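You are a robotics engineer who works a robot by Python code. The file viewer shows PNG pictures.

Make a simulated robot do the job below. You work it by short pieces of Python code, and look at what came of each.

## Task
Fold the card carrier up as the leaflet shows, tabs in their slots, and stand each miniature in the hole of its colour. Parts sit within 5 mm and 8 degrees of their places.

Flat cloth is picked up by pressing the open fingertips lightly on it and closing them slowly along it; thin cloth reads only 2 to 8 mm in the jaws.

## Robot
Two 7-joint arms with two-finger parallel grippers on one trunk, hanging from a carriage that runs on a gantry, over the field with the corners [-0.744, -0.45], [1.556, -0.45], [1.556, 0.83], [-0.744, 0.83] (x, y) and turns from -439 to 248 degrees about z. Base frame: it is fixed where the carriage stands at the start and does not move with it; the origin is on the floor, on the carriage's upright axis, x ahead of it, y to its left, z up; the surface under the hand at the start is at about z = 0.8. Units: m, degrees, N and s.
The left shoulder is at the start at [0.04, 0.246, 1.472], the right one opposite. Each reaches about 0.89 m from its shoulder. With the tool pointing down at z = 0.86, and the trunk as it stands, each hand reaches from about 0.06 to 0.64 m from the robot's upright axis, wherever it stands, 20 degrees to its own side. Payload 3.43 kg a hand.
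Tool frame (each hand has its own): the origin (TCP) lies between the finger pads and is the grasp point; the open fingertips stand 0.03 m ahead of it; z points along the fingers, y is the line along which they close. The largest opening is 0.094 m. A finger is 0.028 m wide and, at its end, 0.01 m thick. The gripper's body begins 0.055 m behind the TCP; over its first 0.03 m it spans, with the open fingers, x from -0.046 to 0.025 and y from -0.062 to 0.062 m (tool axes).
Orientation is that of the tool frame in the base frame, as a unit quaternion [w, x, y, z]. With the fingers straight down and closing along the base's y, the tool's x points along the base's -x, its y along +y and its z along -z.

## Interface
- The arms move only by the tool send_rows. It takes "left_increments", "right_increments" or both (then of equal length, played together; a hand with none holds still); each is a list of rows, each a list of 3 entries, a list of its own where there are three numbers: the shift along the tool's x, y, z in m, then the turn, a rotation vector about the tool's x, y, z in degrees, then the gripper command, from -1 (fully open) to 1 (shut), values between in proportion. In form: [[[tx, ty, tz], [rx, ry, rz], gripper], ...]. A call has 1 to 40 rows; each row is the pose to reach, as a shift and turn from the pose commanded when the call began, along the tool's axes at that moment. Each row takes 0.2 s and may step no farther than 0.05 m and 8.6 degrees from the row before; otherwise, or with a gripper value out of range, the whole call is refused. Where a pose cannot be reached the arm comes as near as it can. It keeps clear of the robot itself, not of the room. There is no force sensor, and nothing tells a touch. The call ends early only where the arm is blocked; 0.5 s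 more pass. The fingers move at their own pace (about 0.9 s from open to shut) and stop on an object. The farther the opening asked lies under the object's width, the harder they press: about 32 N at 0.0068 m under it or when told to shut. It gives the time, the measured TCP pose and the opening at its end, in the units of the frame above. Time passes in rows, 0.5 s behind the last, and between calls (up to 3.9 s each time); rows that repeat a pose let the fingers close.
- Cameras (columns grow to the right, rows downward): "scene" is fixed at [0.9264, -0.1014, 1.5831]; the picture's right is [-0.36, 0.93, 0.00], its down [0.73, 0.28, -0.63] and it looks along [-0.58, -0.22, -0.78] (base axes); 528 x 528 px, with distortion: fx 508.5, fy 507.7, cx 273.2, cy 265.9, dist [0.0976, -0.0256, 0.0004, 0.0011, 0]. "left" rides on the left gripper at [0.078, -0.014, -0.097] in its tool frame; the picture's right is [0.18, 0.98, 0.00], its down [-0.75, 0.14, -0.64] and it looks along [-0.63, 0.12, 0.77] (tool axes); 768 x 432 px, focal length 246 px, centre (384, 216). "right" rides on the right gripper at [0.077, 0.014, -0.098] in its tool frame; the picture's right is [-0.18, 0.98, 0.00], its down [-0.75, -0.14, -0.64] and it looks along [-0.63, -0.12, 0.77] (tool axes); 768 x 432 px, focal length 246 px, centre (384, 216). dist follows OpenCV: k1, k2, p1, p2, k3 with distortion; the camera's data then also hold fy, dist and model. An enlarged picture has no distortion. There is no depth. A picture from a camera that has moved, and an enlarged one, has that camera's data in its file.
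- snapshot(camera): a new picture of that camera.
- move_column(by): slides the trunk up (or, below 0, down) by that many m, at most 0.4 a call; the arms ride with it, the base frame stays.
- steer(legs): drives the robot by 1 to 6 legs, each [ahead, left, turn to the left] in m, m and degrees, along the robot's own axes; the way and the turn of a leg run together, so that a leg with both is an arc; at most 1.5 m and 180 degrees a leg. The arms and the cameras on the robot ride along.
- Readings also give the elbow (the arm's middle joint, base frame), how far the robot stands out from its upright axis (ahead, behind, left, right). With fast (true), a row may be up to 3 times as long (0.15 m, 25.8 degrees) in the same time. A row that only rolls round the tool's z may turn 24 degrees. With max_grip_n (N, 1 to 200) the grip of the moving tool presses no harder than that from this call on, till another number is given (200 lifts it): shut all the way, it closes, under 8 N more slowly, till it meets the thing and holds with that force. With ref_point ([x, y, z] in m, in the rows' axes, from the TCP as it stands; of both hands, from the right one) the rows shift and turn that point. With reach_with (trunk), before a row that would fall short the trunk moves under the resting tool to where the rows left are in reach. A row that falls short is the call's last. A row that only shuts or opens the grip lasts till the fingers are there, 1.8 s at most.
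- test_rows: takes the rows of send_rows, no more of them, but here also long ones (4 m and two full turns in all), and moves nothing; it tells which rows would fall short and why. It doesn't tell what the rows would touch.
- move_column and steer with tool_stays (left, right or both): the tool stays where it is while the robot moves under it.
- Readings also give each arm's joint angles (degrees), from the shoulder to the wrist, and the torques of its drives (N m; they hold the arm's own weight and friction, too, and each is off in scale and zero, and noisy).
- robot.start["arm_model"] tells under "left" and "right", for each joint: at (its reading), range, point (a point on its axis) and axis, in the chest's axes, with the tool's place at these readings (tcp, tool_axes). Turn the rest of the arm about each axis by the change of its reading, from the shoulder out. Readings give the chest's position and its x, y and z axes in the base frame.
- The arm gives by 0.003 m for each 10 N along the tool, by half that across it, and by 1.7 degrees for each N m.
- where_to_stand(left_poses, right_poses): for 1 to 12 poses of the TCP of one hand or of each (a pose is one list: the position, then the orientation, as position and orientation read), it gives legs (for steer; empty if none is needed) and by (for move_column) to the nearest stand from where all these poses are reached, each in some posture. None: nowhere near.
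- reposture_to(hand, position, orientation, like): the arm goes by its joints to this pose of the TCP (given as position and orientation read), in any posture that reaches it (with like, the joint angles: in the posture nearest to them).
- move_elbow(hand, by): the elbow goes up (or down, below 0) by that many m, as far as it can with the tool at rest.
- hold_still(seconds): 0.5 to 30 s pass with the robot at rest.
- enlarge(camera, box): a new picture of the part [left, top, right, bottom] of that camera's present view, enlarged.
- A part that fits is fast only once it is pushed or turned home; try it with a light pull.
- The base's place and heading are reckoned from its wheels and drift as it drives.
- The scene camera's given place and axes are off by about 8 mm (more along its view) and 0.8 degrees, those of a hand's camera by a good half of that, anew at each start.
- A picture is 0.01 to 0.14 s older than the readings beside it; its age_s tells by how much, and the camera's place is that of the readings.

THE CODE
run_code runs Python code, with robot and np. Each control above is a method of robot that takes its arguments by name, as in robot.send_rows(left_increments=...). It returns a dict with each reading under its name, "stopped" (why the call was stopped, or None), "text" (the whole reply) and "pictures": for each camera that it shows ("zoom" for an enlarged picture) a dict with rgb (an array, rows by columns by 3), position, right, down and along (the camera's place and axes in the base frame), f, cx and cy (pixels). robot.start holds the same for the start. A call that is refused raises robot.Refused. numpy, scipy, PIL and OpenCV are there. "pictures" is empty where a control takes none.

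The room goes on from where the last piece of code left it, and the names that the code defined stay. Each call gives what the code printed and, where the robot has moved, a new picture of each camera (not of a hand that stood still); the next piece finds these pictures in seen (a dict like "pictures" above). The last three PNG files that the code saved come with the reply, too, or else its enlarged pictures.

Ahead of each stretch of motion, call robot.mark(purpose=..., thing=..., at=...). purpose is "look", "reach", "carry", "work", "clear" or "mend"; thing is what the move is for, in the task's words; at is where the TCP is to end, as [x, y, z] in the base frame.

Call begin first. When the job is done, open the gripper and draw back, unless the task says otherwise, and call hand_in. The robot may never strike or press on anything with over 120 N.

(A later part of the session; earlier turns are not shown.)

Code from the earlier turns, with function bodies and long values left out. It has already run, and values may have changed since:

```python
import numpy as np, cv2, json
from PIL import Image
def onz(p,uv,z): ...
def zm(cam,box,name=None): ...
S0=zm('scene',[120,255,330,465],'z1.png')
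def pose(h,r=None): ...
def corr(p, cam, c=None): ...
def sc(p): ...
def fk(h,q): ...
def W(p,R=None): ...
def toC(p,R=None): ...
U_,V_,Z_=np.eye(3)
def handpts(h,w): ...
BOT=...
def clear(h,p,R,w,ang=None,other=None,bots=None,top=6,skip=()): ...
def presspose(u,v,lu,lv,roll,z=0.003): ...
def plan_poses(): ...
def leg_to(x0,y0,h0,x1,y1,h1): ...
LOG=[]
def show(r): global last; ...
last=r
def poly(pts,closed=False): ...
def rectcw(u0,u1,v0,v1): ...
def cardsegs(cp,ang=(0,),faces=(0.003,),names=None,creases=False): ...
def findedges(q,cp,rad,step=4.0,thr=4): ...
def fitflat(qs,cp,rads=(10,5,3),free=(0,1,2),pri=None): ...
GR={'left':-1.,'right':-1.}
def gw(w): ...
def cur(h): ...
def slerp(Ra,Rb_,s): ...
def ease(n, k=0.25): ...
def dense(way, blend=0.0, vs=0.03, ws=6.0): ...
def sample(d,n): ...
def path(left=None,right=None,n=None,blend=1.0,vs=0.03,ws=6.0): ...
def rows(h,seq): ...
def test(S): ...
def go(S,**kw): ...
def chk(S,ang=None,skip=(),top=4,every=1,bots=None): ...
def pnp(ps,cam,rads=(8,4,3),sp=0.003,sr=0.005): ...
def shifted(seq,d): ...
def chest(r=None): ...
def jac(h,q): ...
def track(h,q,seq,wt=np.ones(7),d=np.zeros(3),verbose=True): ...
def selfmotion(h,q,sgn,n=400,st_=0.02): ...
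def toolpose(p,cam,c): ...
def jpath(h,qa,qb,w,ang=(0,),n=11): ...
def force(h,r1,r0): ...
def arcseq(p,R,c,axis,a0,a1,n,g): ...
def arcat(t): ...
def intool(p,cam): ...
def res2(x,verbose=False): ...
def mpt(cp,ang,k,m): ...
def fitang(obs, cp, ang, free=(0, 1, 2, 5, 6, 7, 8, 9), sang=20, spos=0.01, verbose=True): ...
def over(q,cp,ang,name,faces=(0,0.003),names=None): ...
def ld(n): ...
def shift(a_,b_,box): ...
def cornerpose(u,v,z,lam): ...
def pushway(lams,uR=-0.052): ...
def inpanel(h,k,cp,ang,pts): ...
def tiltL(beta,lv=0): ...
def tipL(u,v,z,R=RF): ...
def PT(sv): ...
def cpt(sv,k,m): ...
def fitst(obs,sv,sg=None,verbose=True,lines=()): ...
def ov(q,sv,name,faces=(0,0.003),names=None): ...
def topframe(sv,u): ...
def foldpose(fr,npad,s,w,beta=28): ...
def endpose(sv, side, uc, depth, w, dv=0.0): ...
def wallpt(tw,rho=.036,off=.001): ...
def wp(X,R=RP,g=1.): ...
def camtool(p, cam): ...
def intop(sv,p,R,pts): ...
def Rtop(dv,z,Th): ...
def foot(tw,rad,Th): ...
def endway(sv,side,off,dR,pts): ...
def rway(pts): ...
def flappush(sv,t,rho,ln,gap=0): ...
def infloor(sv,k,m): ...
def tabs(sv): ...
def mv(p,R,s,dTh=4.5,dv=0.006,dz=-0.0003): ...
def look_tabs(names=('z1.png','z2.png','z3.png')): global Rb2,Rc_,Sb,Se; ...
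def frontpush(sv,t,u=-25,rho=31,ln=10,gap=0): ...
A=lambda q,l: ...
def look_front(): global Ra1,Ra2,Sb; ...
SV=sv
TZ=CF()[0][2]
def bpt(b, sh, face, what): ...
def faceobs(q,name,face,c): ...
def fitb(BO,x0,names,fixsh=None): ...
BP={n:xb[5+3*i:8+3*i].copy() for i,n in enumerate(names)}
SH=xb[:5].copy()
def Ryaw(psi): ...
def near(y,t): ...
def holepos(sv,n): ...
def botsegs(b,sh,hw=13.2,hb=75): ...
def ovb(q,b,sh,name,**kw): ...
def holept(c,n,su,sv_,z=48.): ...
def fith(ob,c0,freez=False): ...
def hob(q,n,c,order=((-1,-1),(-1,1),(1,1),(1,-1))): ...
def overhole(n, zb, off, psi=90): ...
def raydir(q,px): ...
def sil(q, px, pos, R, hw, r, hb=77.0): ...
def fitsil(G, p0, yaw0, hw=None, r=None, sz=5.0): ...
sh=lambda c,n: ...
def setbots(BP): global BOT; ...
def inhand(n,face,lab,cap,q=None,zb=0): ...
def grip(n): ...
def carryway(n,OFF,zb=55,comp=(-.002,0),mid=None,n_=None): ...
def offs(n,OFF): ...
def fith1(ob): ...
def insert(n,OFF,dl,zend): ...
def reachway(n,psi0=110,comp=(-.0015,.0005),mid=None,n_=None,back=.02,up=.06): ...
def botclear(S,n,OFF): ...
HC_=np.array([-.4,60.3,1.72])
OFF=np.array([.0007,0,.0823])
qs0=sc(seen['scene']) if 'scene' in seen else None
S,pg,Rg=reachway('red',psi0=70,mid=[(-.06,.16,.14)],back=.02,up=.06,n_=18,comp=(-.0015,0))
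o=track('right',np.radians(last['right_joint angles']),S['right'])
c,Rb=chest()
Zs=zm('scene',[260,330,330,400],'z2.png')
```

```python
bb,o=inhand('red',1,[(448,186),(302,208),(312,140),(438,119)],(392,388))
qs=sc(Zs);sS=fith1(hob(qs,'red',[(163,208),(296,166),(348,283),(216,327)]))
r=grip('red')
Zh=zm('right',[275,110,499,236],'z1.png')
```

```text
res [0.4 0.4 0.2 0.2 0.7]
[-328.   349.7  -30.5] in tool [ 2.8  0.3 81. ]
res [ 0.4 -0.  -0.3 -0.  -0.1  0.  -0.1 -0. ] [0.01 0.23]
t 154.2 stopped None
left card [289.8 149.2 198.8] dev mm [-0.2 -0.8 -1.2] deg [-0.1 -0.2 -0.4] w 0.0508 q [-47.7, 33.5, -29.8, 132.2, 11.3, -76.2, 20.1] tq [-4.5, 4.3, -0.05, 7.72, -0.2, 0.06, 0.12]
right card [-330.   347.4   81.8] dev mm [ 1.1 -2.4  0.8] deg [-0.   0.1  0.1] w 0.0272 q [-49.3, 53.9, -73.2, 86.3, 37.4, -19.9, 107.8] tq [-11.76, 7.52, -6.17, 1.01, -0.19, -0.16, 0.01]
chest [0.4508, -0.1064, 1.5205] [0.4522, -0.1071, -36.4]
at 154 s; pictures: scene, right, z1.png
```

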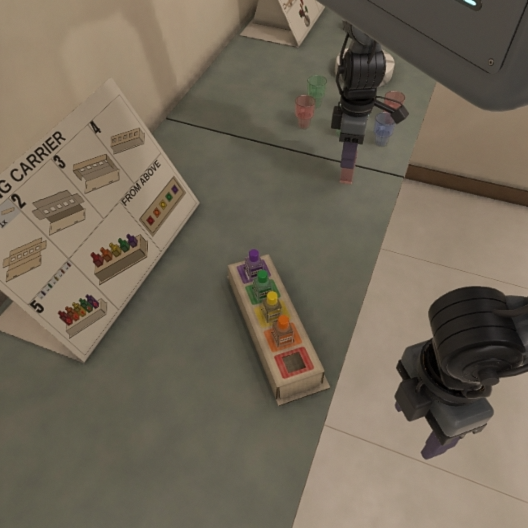

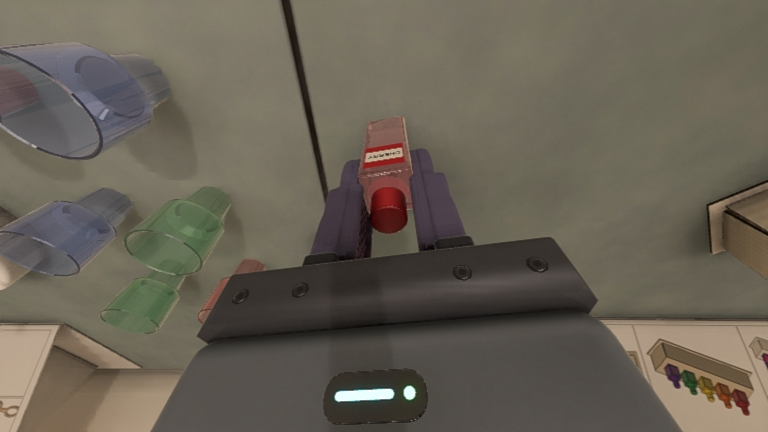

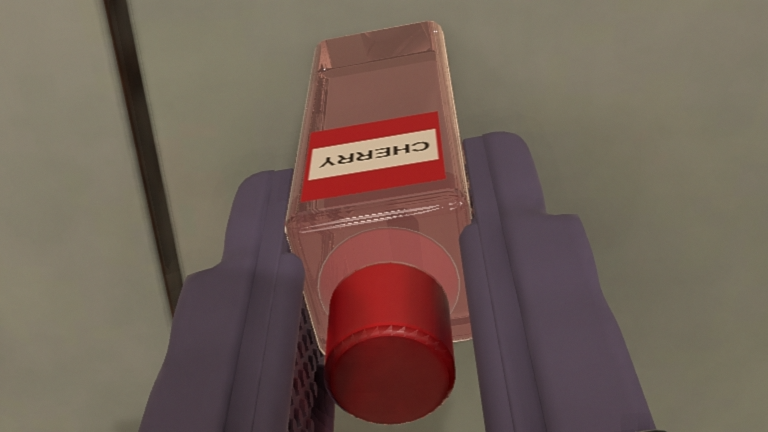

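```python
bb,o=inhand('red',1,[(446,178),(300,202),(310,132),(437,111)],(390,378))
HC_=np.array([-.4,60.45,1.76])
OFF=np.array([o[0],0,.0818])
S=carryway('red',OFF,zb=54,mid=[(-.24,.305,.145)],comp=(-.0014,.0006),n_=19)
for p,R,g in S['right']: print((p*1000).round(),end=' ')
botclear(S,'red',OFF);B_={k:v for k,v in BOT.items() if k!='red'};chk(S,ang=SV,top=6,bots=B_)
t=test(S)
if 'every row is in reach' in t['text']:
    robot.mark(purpose='carry',thing='red miniature',at=list(W(overhole('red',3,OFF)[0])))
    r=go(S);d=offs('red',OFF)
    Zh=zm('right',[320,100,448,172],'z1.png');Zs=zm('scene',[269,326,319,376],'z2.png');Zl=zm('left',[120,95,248,185],'z3.png')
```

```text
res [0.3 0.3 0.3 0.2 0.5]
[-328.7  349.2  -29.9] in tool [ 2.3  0.3 81.8]
[-331.  350.   90.] [-329.  349.  106.] [-317.  343.  120.] [-290.  330.  129.] [-257.  313.  140.] [-221.  295.  145.] [-184.  277.  146.] [-148.  259.  147.] [-112.  241.  148.] [-75. 222. 148.] [-39. 204. 149.] [ -2. 186. 150.] [ 34. 168. 151.] [ 70. 150. 151.] [ 94. 126. 152.] [ 97.  95. 152.] [ 98.  74. 149.] [ 98.  62. 145.] [ 98.  62. 136.] least gap to other miniatures 20.6
right 19 [((31.7, 18), ('tip-', 'orange')), ((41.2, 18), ('tip+', 'orange')), ((44.7, 18), ('fin-', 'orange')), ((54.4, 18), ('fin+', 'orange')), ((57.1, 18), ('tip+', 'top')), ((57.2, 18), ('tip-', 'top'))]
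every row is in reach
t 158.5 stopped None
left card [289.7 149.4 198.9] dev mm [-0.3 -0.6 -1.1] deg [-0.1 -0.2 -0.4] w 0.0508 q [-47.7, 33.5, -29.8, 132.3, 11.3, -76.3, 20.1] tq [-5.45, 3.85, 0.56, 7.75, -0.22, 0.05, 0.07]
right card [ 98.6  59.6 136.8] dev mm [ 0.4 -2.2  1. ] deg [-0.1  0.2 -0.1] w 0.0275 q [-29.9, -6.7, -47.5, 100.0, 76.4, -63.1, -20.3] tq [-2.63, -5.97, -5.29, 7.12, -0.26, -0.04, 0.07]
chest [0.4507, -0.1063, 1.5203] [0.4522, -0.1071, -36.4]
foot - hole [-1.3 -1.7  7. ]
at 158 s; pictures: scene, right, z1.png, z2.png, z3.png
```

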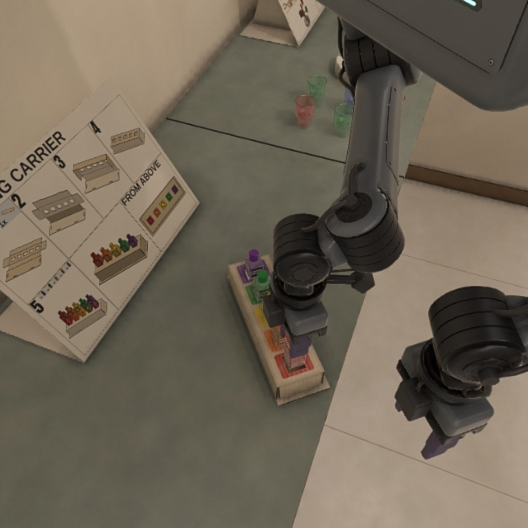

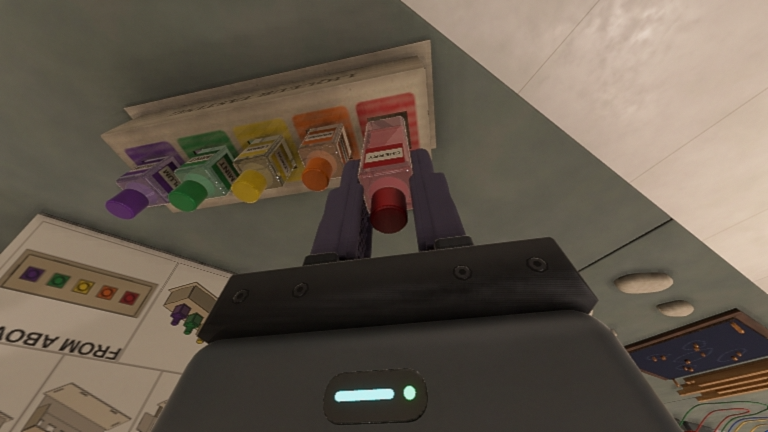

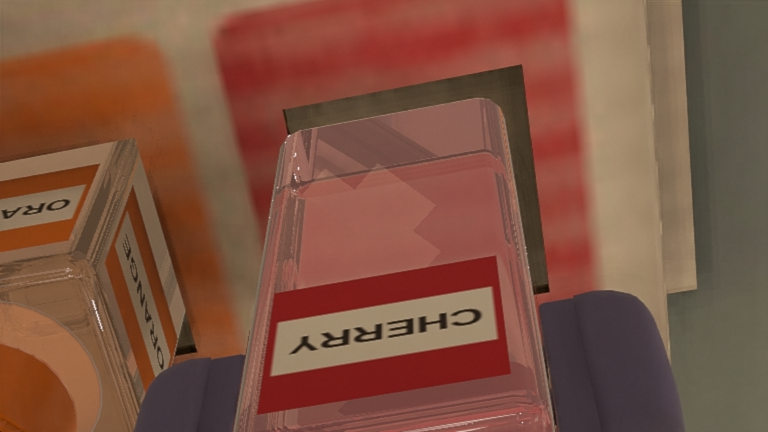

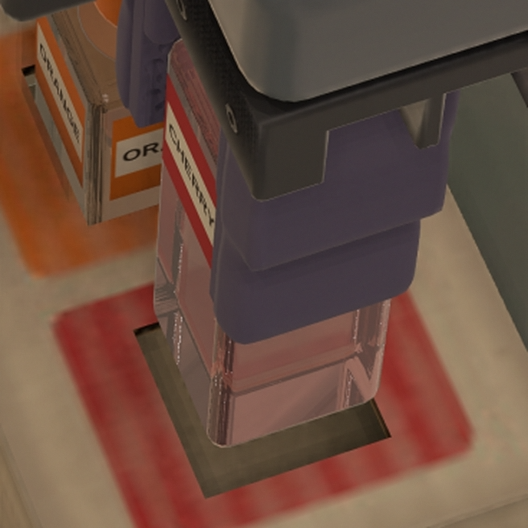

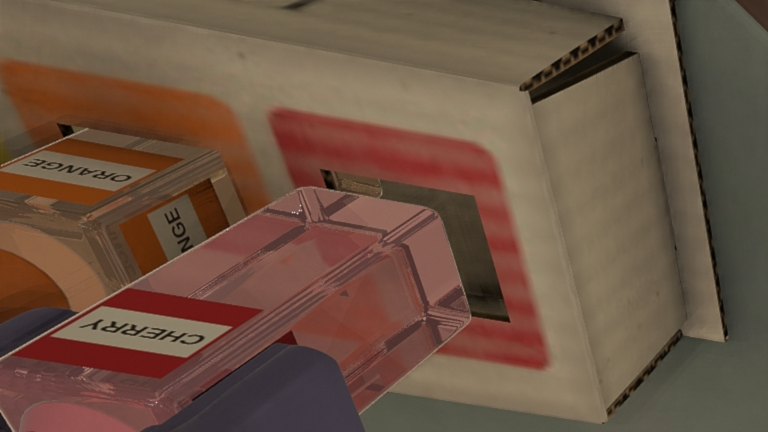

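```python
qh=corr(Zh,'right');qs=sc(Zs);ql=corr(Zl,'left')
sR=fith1(hob(qh,'red',[None,(283,109),(522,64),(549,291)]));sS=fith1(hob(qs,'red',[(133,331),None,(392,436),(205,498)]));sL=fith1(hob(ql,'red',[None,(320,169),(475,196),(510,322)]))
G=[(qh,sR,[(330,122),(400,110),(470,98),(272,200),(257,290),(243,380),(510,150),(530,260),(548,380),(290,135),(495,102)]),
   (qs,sS,[(250,439),(305,422),(355,406),(389,320),(382,380),(161,180),(156,270),(178,370),(200,420)]),
   (ql,sL,[(340,192),(410,204),(448,240),(464,290),(430,355),(380,394),(220,230)])]
pa,Ra=toC(*pose('right',last));pb=(pa+Ra@OFF)*1000
x=fitsil(G,pb,HC_[2],hw=13.8,r=3.);e=x[:3]-holept(HC_,'red',0,0)*1000;print(x.round(2),e.round(1))
```

```text
res [ 0.4  0.1 -0.2  0.2 -0.2 -0.4] [ 1.53 -0.96]
res [ 0.2  0.  -0.3  0.   0.1 -0.1] [-0.14 -0.17]
res [ 0.3  0.1 -0.3 -0.  -0.  -0.2] [-0.19 -0.19]
res [ 0.1  0.  -0.1  0.3  0.3  0.2  0.1  0.3  0.2 -0.  -0.1 -0.   0.1  0.1  0.3  0.3  0.   0.1  0.3  0.2 -0.2 -0.1 -0.1  0.1  0.2 -0.1  0.4]
[97.74 64.66 53.45  1.33 14.    2.  ] [-1.8  1.1  5.4]
at 158 s; pictures: none, as the robot has not moved
```

```python
OFF=OFF+np.array([.0028,-.0005,0])
ok=insert('red',OFF,[1.2,-2.2],.085)
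Zh=zm('right',[275,110,499,236],'z1.png');Zs=zm('scene',[222,260,352,410],'z2.png')
```

```text
t 159.3 stopped None
left card [289.9 149.3 198.9] dev mm [-0.1 -0.7 -1.1] deg [-0.1 -0.2 -0.4] w 0.0508 q [-47.7, 33.5, -29.8, 132.3, 11.3, -76.3, 20.1] tq [-5.15, 4.3, 0.53, 8.28, -0.25, 0.03, 0.03]
right card [100.5  58.2 125.3] dev mm [ 1.  -1.4  1.5] deg [-0.1  0.2 -0.1] w 0.0275 q [-30.2, -7.1, -46.0, 98.0, 71.5, -62.4, -16.5] tq [-2.84, -6.19, -5.34, 6.95, -0.24, -0.06, 0.07]
chest [0.4508, -0.1063, 1.5203] [0.4522, -0.1071, -36.4]
foot - hole [-0.  -0.3 -4.5]
t 160.6 stopped None
left card [289.9 149.1 198.9] dev mm [-0.1 -0.9 -1.1] deg [-0.1 -0.2 -0.4] w 0.0508 q [-47.7, 33.5, -29.8, 132.3, 11.3, -76.2, 20.1] tq [-5.48, 3.71, 0.46, 8.41, -0.22, 0.05, 0.08]
right card [100.2  58.7  86. ] dev mm [ 0.8 -0.9  1. ] deg [-0.1  0.1 -0.1] w 0.0275 q [-30.2, -6.6, -42.1, 91.9, 56.2, -60.1, -3.6] tq [-2.94, -5.99, -4.99, 6.75, -0.2, -0.15, 0.03]
chest [0.4508, -0.1064, 1.5204] [0.4522, -0.1071, -36.4]
foot - hole [ -0.1   0.2 -43.8]
t 161.3 stopped None
left card [289.9 149.3 198.8] dev mm [-0.1 -0.7 -1.2] deg [-0.1 -0.2 -0.4] w 0.0508 q [-47.7, 33.5, -29.8, 132.2, 11.3, -76.2, 20.1] tq [-5.07, 4.06, 0.19, 8.24, -0.17, -0.1, 0.04]
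right card [100.   58.8  85.9] dev mm [ 0.6 -0.8  0.9] deg [-0.1  0.1 -0.1] w 0.0383 q [-30.2, -6.6, -42.0, 91.9, 56.2, -60.1, -3.6] tq [-2.37, -6.13, -4.71, 6.19, -0.2, -0.08, 0.04]
chest [0.4508, -0.1063, 1.5204] [0.4522, -0.1071, -36.4]
at 161 s; pictures: scene, right, z1.png, z2.png
```

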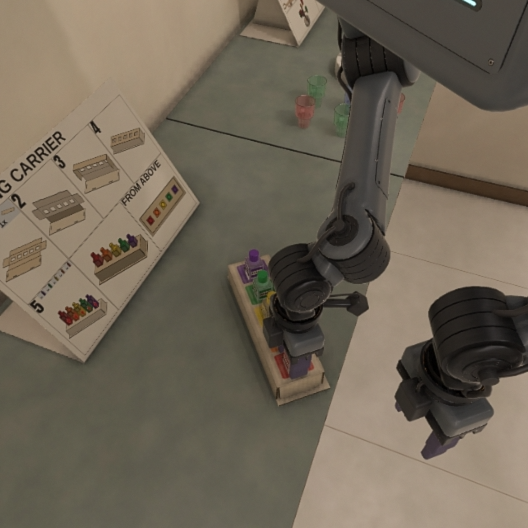

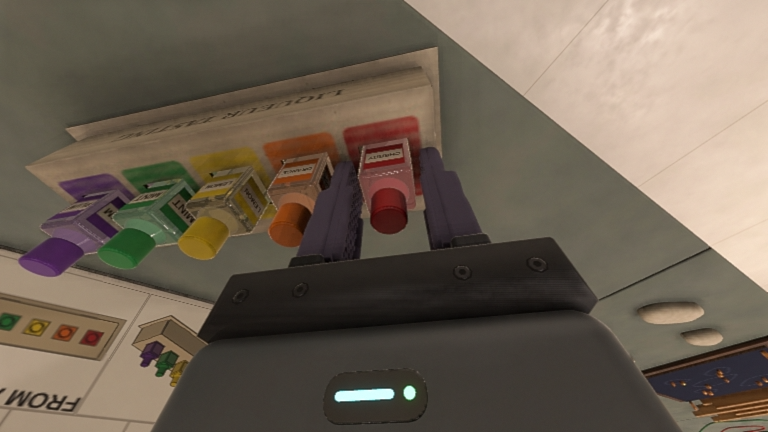

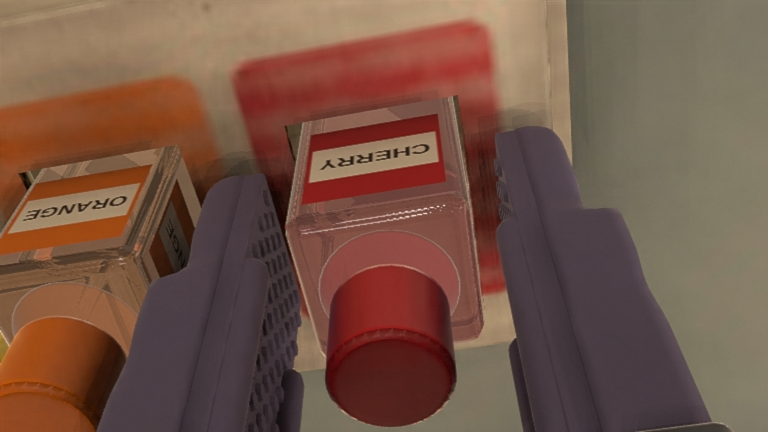

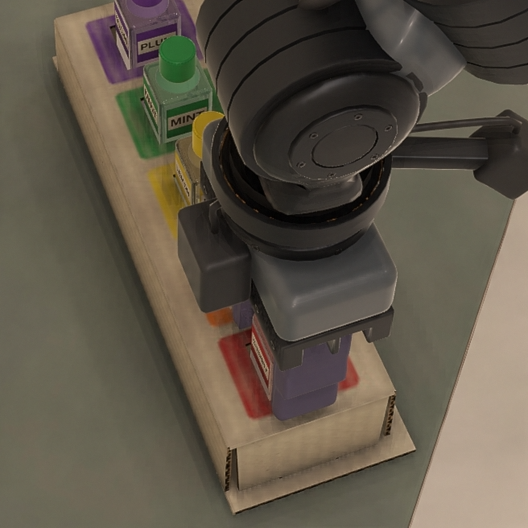

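```python
BP['red']=np.r_[holept(HC_,'red',0,0)[:2]*1000,HC_[2]];setbots(BP)
pr,Rr=cur('right');pe=np.array([-.03,.19,.20])
S=path(right=[(pr+Rr[:,0]*.042+Z_*.034,Rr,GR['right']),(pe,Rr,-1.)],n=10,blend=.7)
S['right']=[(p,R,GR['right'] if i<3 else -1.) for i,(p,R,g) in enumerate(S['right'])]
for p,R,g in S['right']: print((p*1000).round(),round(g,2),end=' ')
chk(S,ang=SV,top=6);t=test(S)
if 'every row is in reach' in t['text']:
    robot.mark(purpose='clear',thing='card carrier with the miniatures',at=list(W(pe)))
    r=go(S)
    Zs=zm('scene',[205,240,375,410],'z1.png');Zl=zm('left',[0,30,270,190],'z2.png')
```

```text
[99. 67. 91.] 0.19 [ 99.  81. 103.] 0.19 [ 93. 101. 119.] 0.19 [ 75. 117. 134.] -1.0 [ 54. 132. 147.] -1.0 [ 32. 147. 161.] -1.0 [ 11. 162. 174.] -1.0 [-10. 176. 187.] -1.0 [-24. 186. 196.] -1.0 [-30. 190. 200.] -1.0 right 10 [((0.8, 0), ('tip+', 'red')), ((1.3, 0), ('tip-', 'red')), ((2.7, 0), ('tip-', 'orange')), ((6.8, 0), ('fin-', 'orange')), ((9.8, 0), ('fin+', 'red')), ((10.3, 0), ('fin-', 'red'))]
every row is in reach
t 163.7 stopped None
left card [289.7 149.3 198.9] dev mm [-0.3 -0.7 -1.1] deg [-0.1 -0.2 -0.4] w 0.0508 q [-47.7, 33.6, -29.8, 132.4, 11.4, -76.4, 20.1] tq [-4.74, 4.78, -0.05, 8.04, -0.08, -0.02, 0.15]
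right card [-28.6 188.5 201.1] dev mm [ 1.4 -1.5  1.1] deg [-0.1 -0.1 -0.3] w 0.0937 q [-55.1, 17.0, -54.3, 125.4, 71.7, -53.1, -7.8] tq [-8.85, -0.61, -5.67, 5.29, -0.15, -0.12, -0.02]
chest [0.4519, -0.1052, 1.5204] [0.4522, -0.1071, -36.4]
at 164 s; pictures: scene, right, z1.png, z2.png
```

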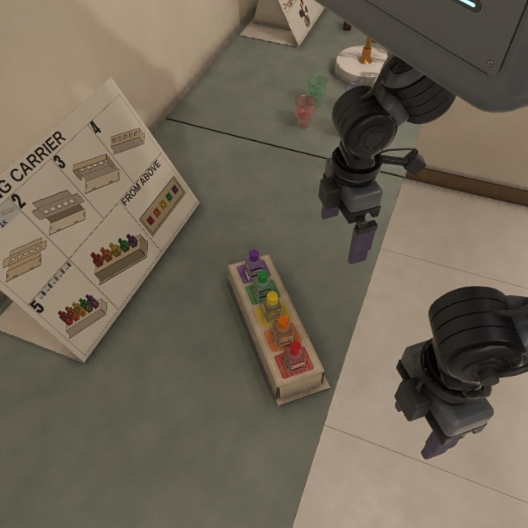

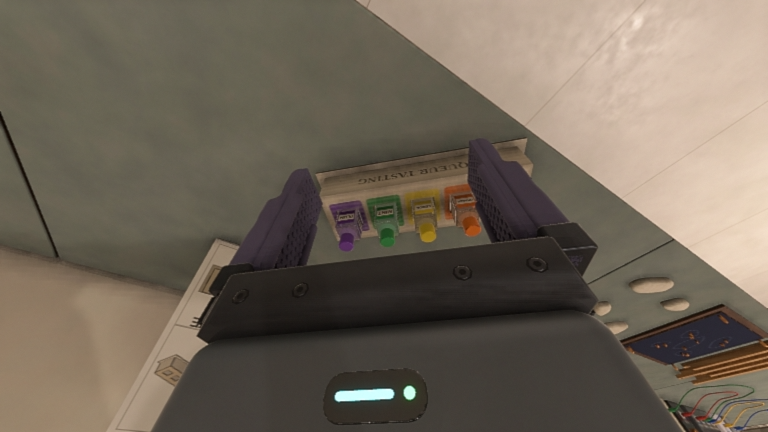

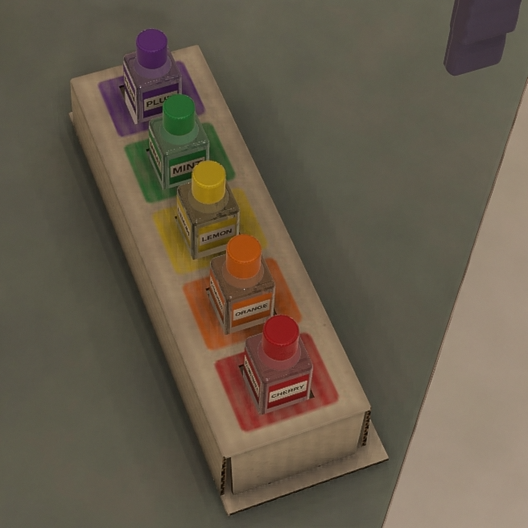

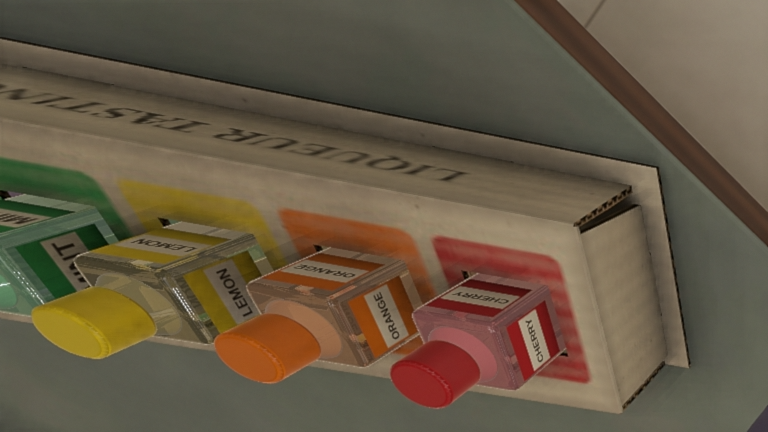

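```python
Zr=zm('right',[300,135,540,270],'z1.png');Ze=zm('scene',[270,350,335,415],'z2.png')
qs=sc(Zs)
for n,px in(('purple',(152,43)),('green',(179,108)),('yellow',(209,175)),('orange',(244,250)),('red',(282,331))):
    X=toC(np.array(onz(qs,px,TZ+.0031+SH[4]/1000)).ravel())*1000;print(n,(X-holept(HC_,n,0,0)*1000)[:2].round(1))
Za=zm('scene',[0,70,300,370],'z3.png')
```

```text
purple [3.2 0.5]
green [ 2.6 -0.8]
yellow [ 0.6 -1. ]
orange [ 1.  -0.5]
red [1.5 0.1]
at 164 s; pictures: z1.png, z2.png, z3.png
```

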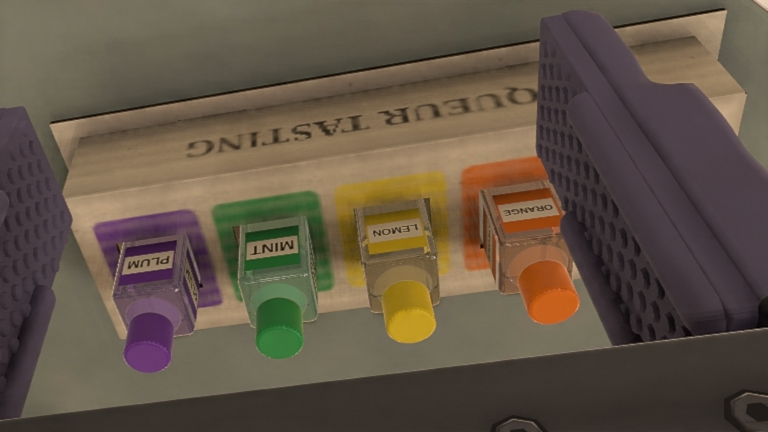

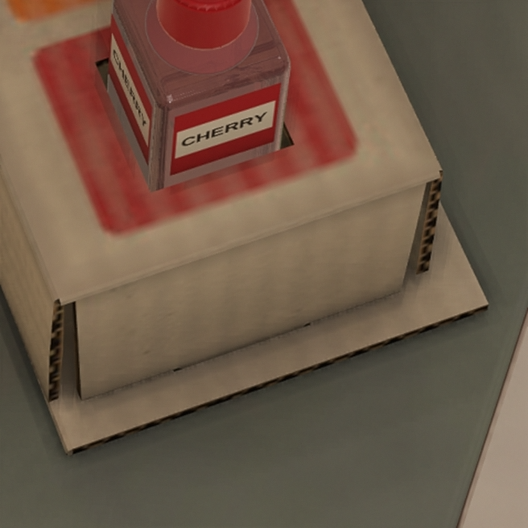

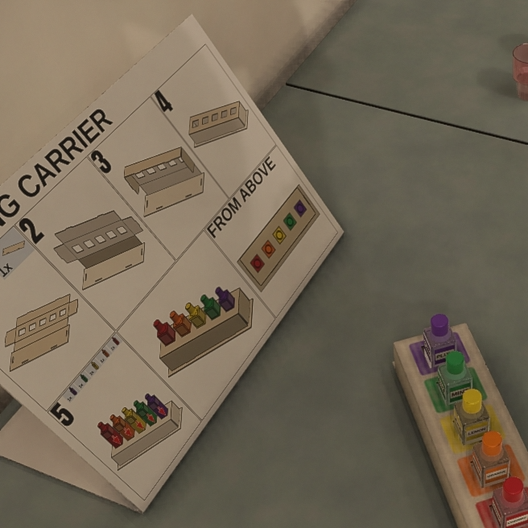

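```python
qr=corr(Zr,'right');ql=corr(Zl,'left');qe=sc(Ze)
caps={'purple':[(qs,(152,43)),(qr,(148,355))],'green':[(qs,(179,108)),(qr,(279,342))],'yellow':[(qs,(209,175)),(qr,(410,326)),(ql,(72,332))],'orange':[(qs,(244,250)),(qr,(551,307)),(ql,(248,358))],'red':[(qs,(282,331)),(ql,(419,385))]}
for n,ob in caps.items():
    A_=np.zeros((3,3));b_=np.zeros(3)
    for q,px in ob:
        d=raydir(q,px);M=np.eye(3)-np.outer(d,d);A_+=M;b_+=M@q['position']
    X=toC(np.linalg.solve(A_,b_))*1000;print(n,(X-holept(HC_,n,0,0,0)*1000).round(1))
A=lambda q,l:[(q,np.array(px,float),k,m) for px,k,m in l]
obs=A(qe,[((428,271),'front',(130,-168.5,0)),((489,306),'floor',(140.5,90.3,3)),((69,450),'floor',(140.5,0,3)),((438,173),'top',(130,-125,1.5)),((58,302),'back',(130,-45,1.5)),((403,290),'endL',(173.5,-120,0)),((82,399),'endL',(173.5,-50,0))])
obs+=A(qr,[((51,123),'floor',(-140.5,90.3,3)),((727,10),'floor',(140.5,90.3,3)),((80,139),'front',(-130,-168.5,0)),((692,36),'front',(130,-168.5,0))])
obs+=A(ql,[((658,167),'floor',(140.5,90.3,3)),((689,367),'floor',(140.5,0,3)),((630,185),'front',(130,-168.5,0)),((577,226),'top',(130,-125,0)),((621,412),'top',(130,-45,0))])
sv=fitst(obs,SV);tabs(sv)
```

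```text
purple [  3.7   0.3 101.4]
green [  3.4  -1.1 102. ]
yellow [  1.3  -1.1 102. ]
orange [  1.1  -0.5 102.1]
red [  1.5   0.1 102.1]
res mm [0.8 0.4 1.4 0.6 0.6 0.4 0.4 0.6 2.2 0.8 0.3 0.9 0.4 1.4 1.6 0.9] []
state [ 2.4 19.3 -1.1 -0.7 -0.7  2.2 89.3 90.  89.9 90.8 90. ] 
sd    [ 0.3  0.4  0.7  0.5  0.2  0.1  0.6  0.6  0.6  0.6 15. ]
endL [129.3  28.    0.4]
endL [129.3  52.    0.7]
endR [-130.    28.     0.4]
endR [-130.    52.     0.7]
front [70.  80.1  1.1]
at 164 s; pictures: none, as the robot has not moved
```

Request:
hand_in()

```text
Handed in.
```

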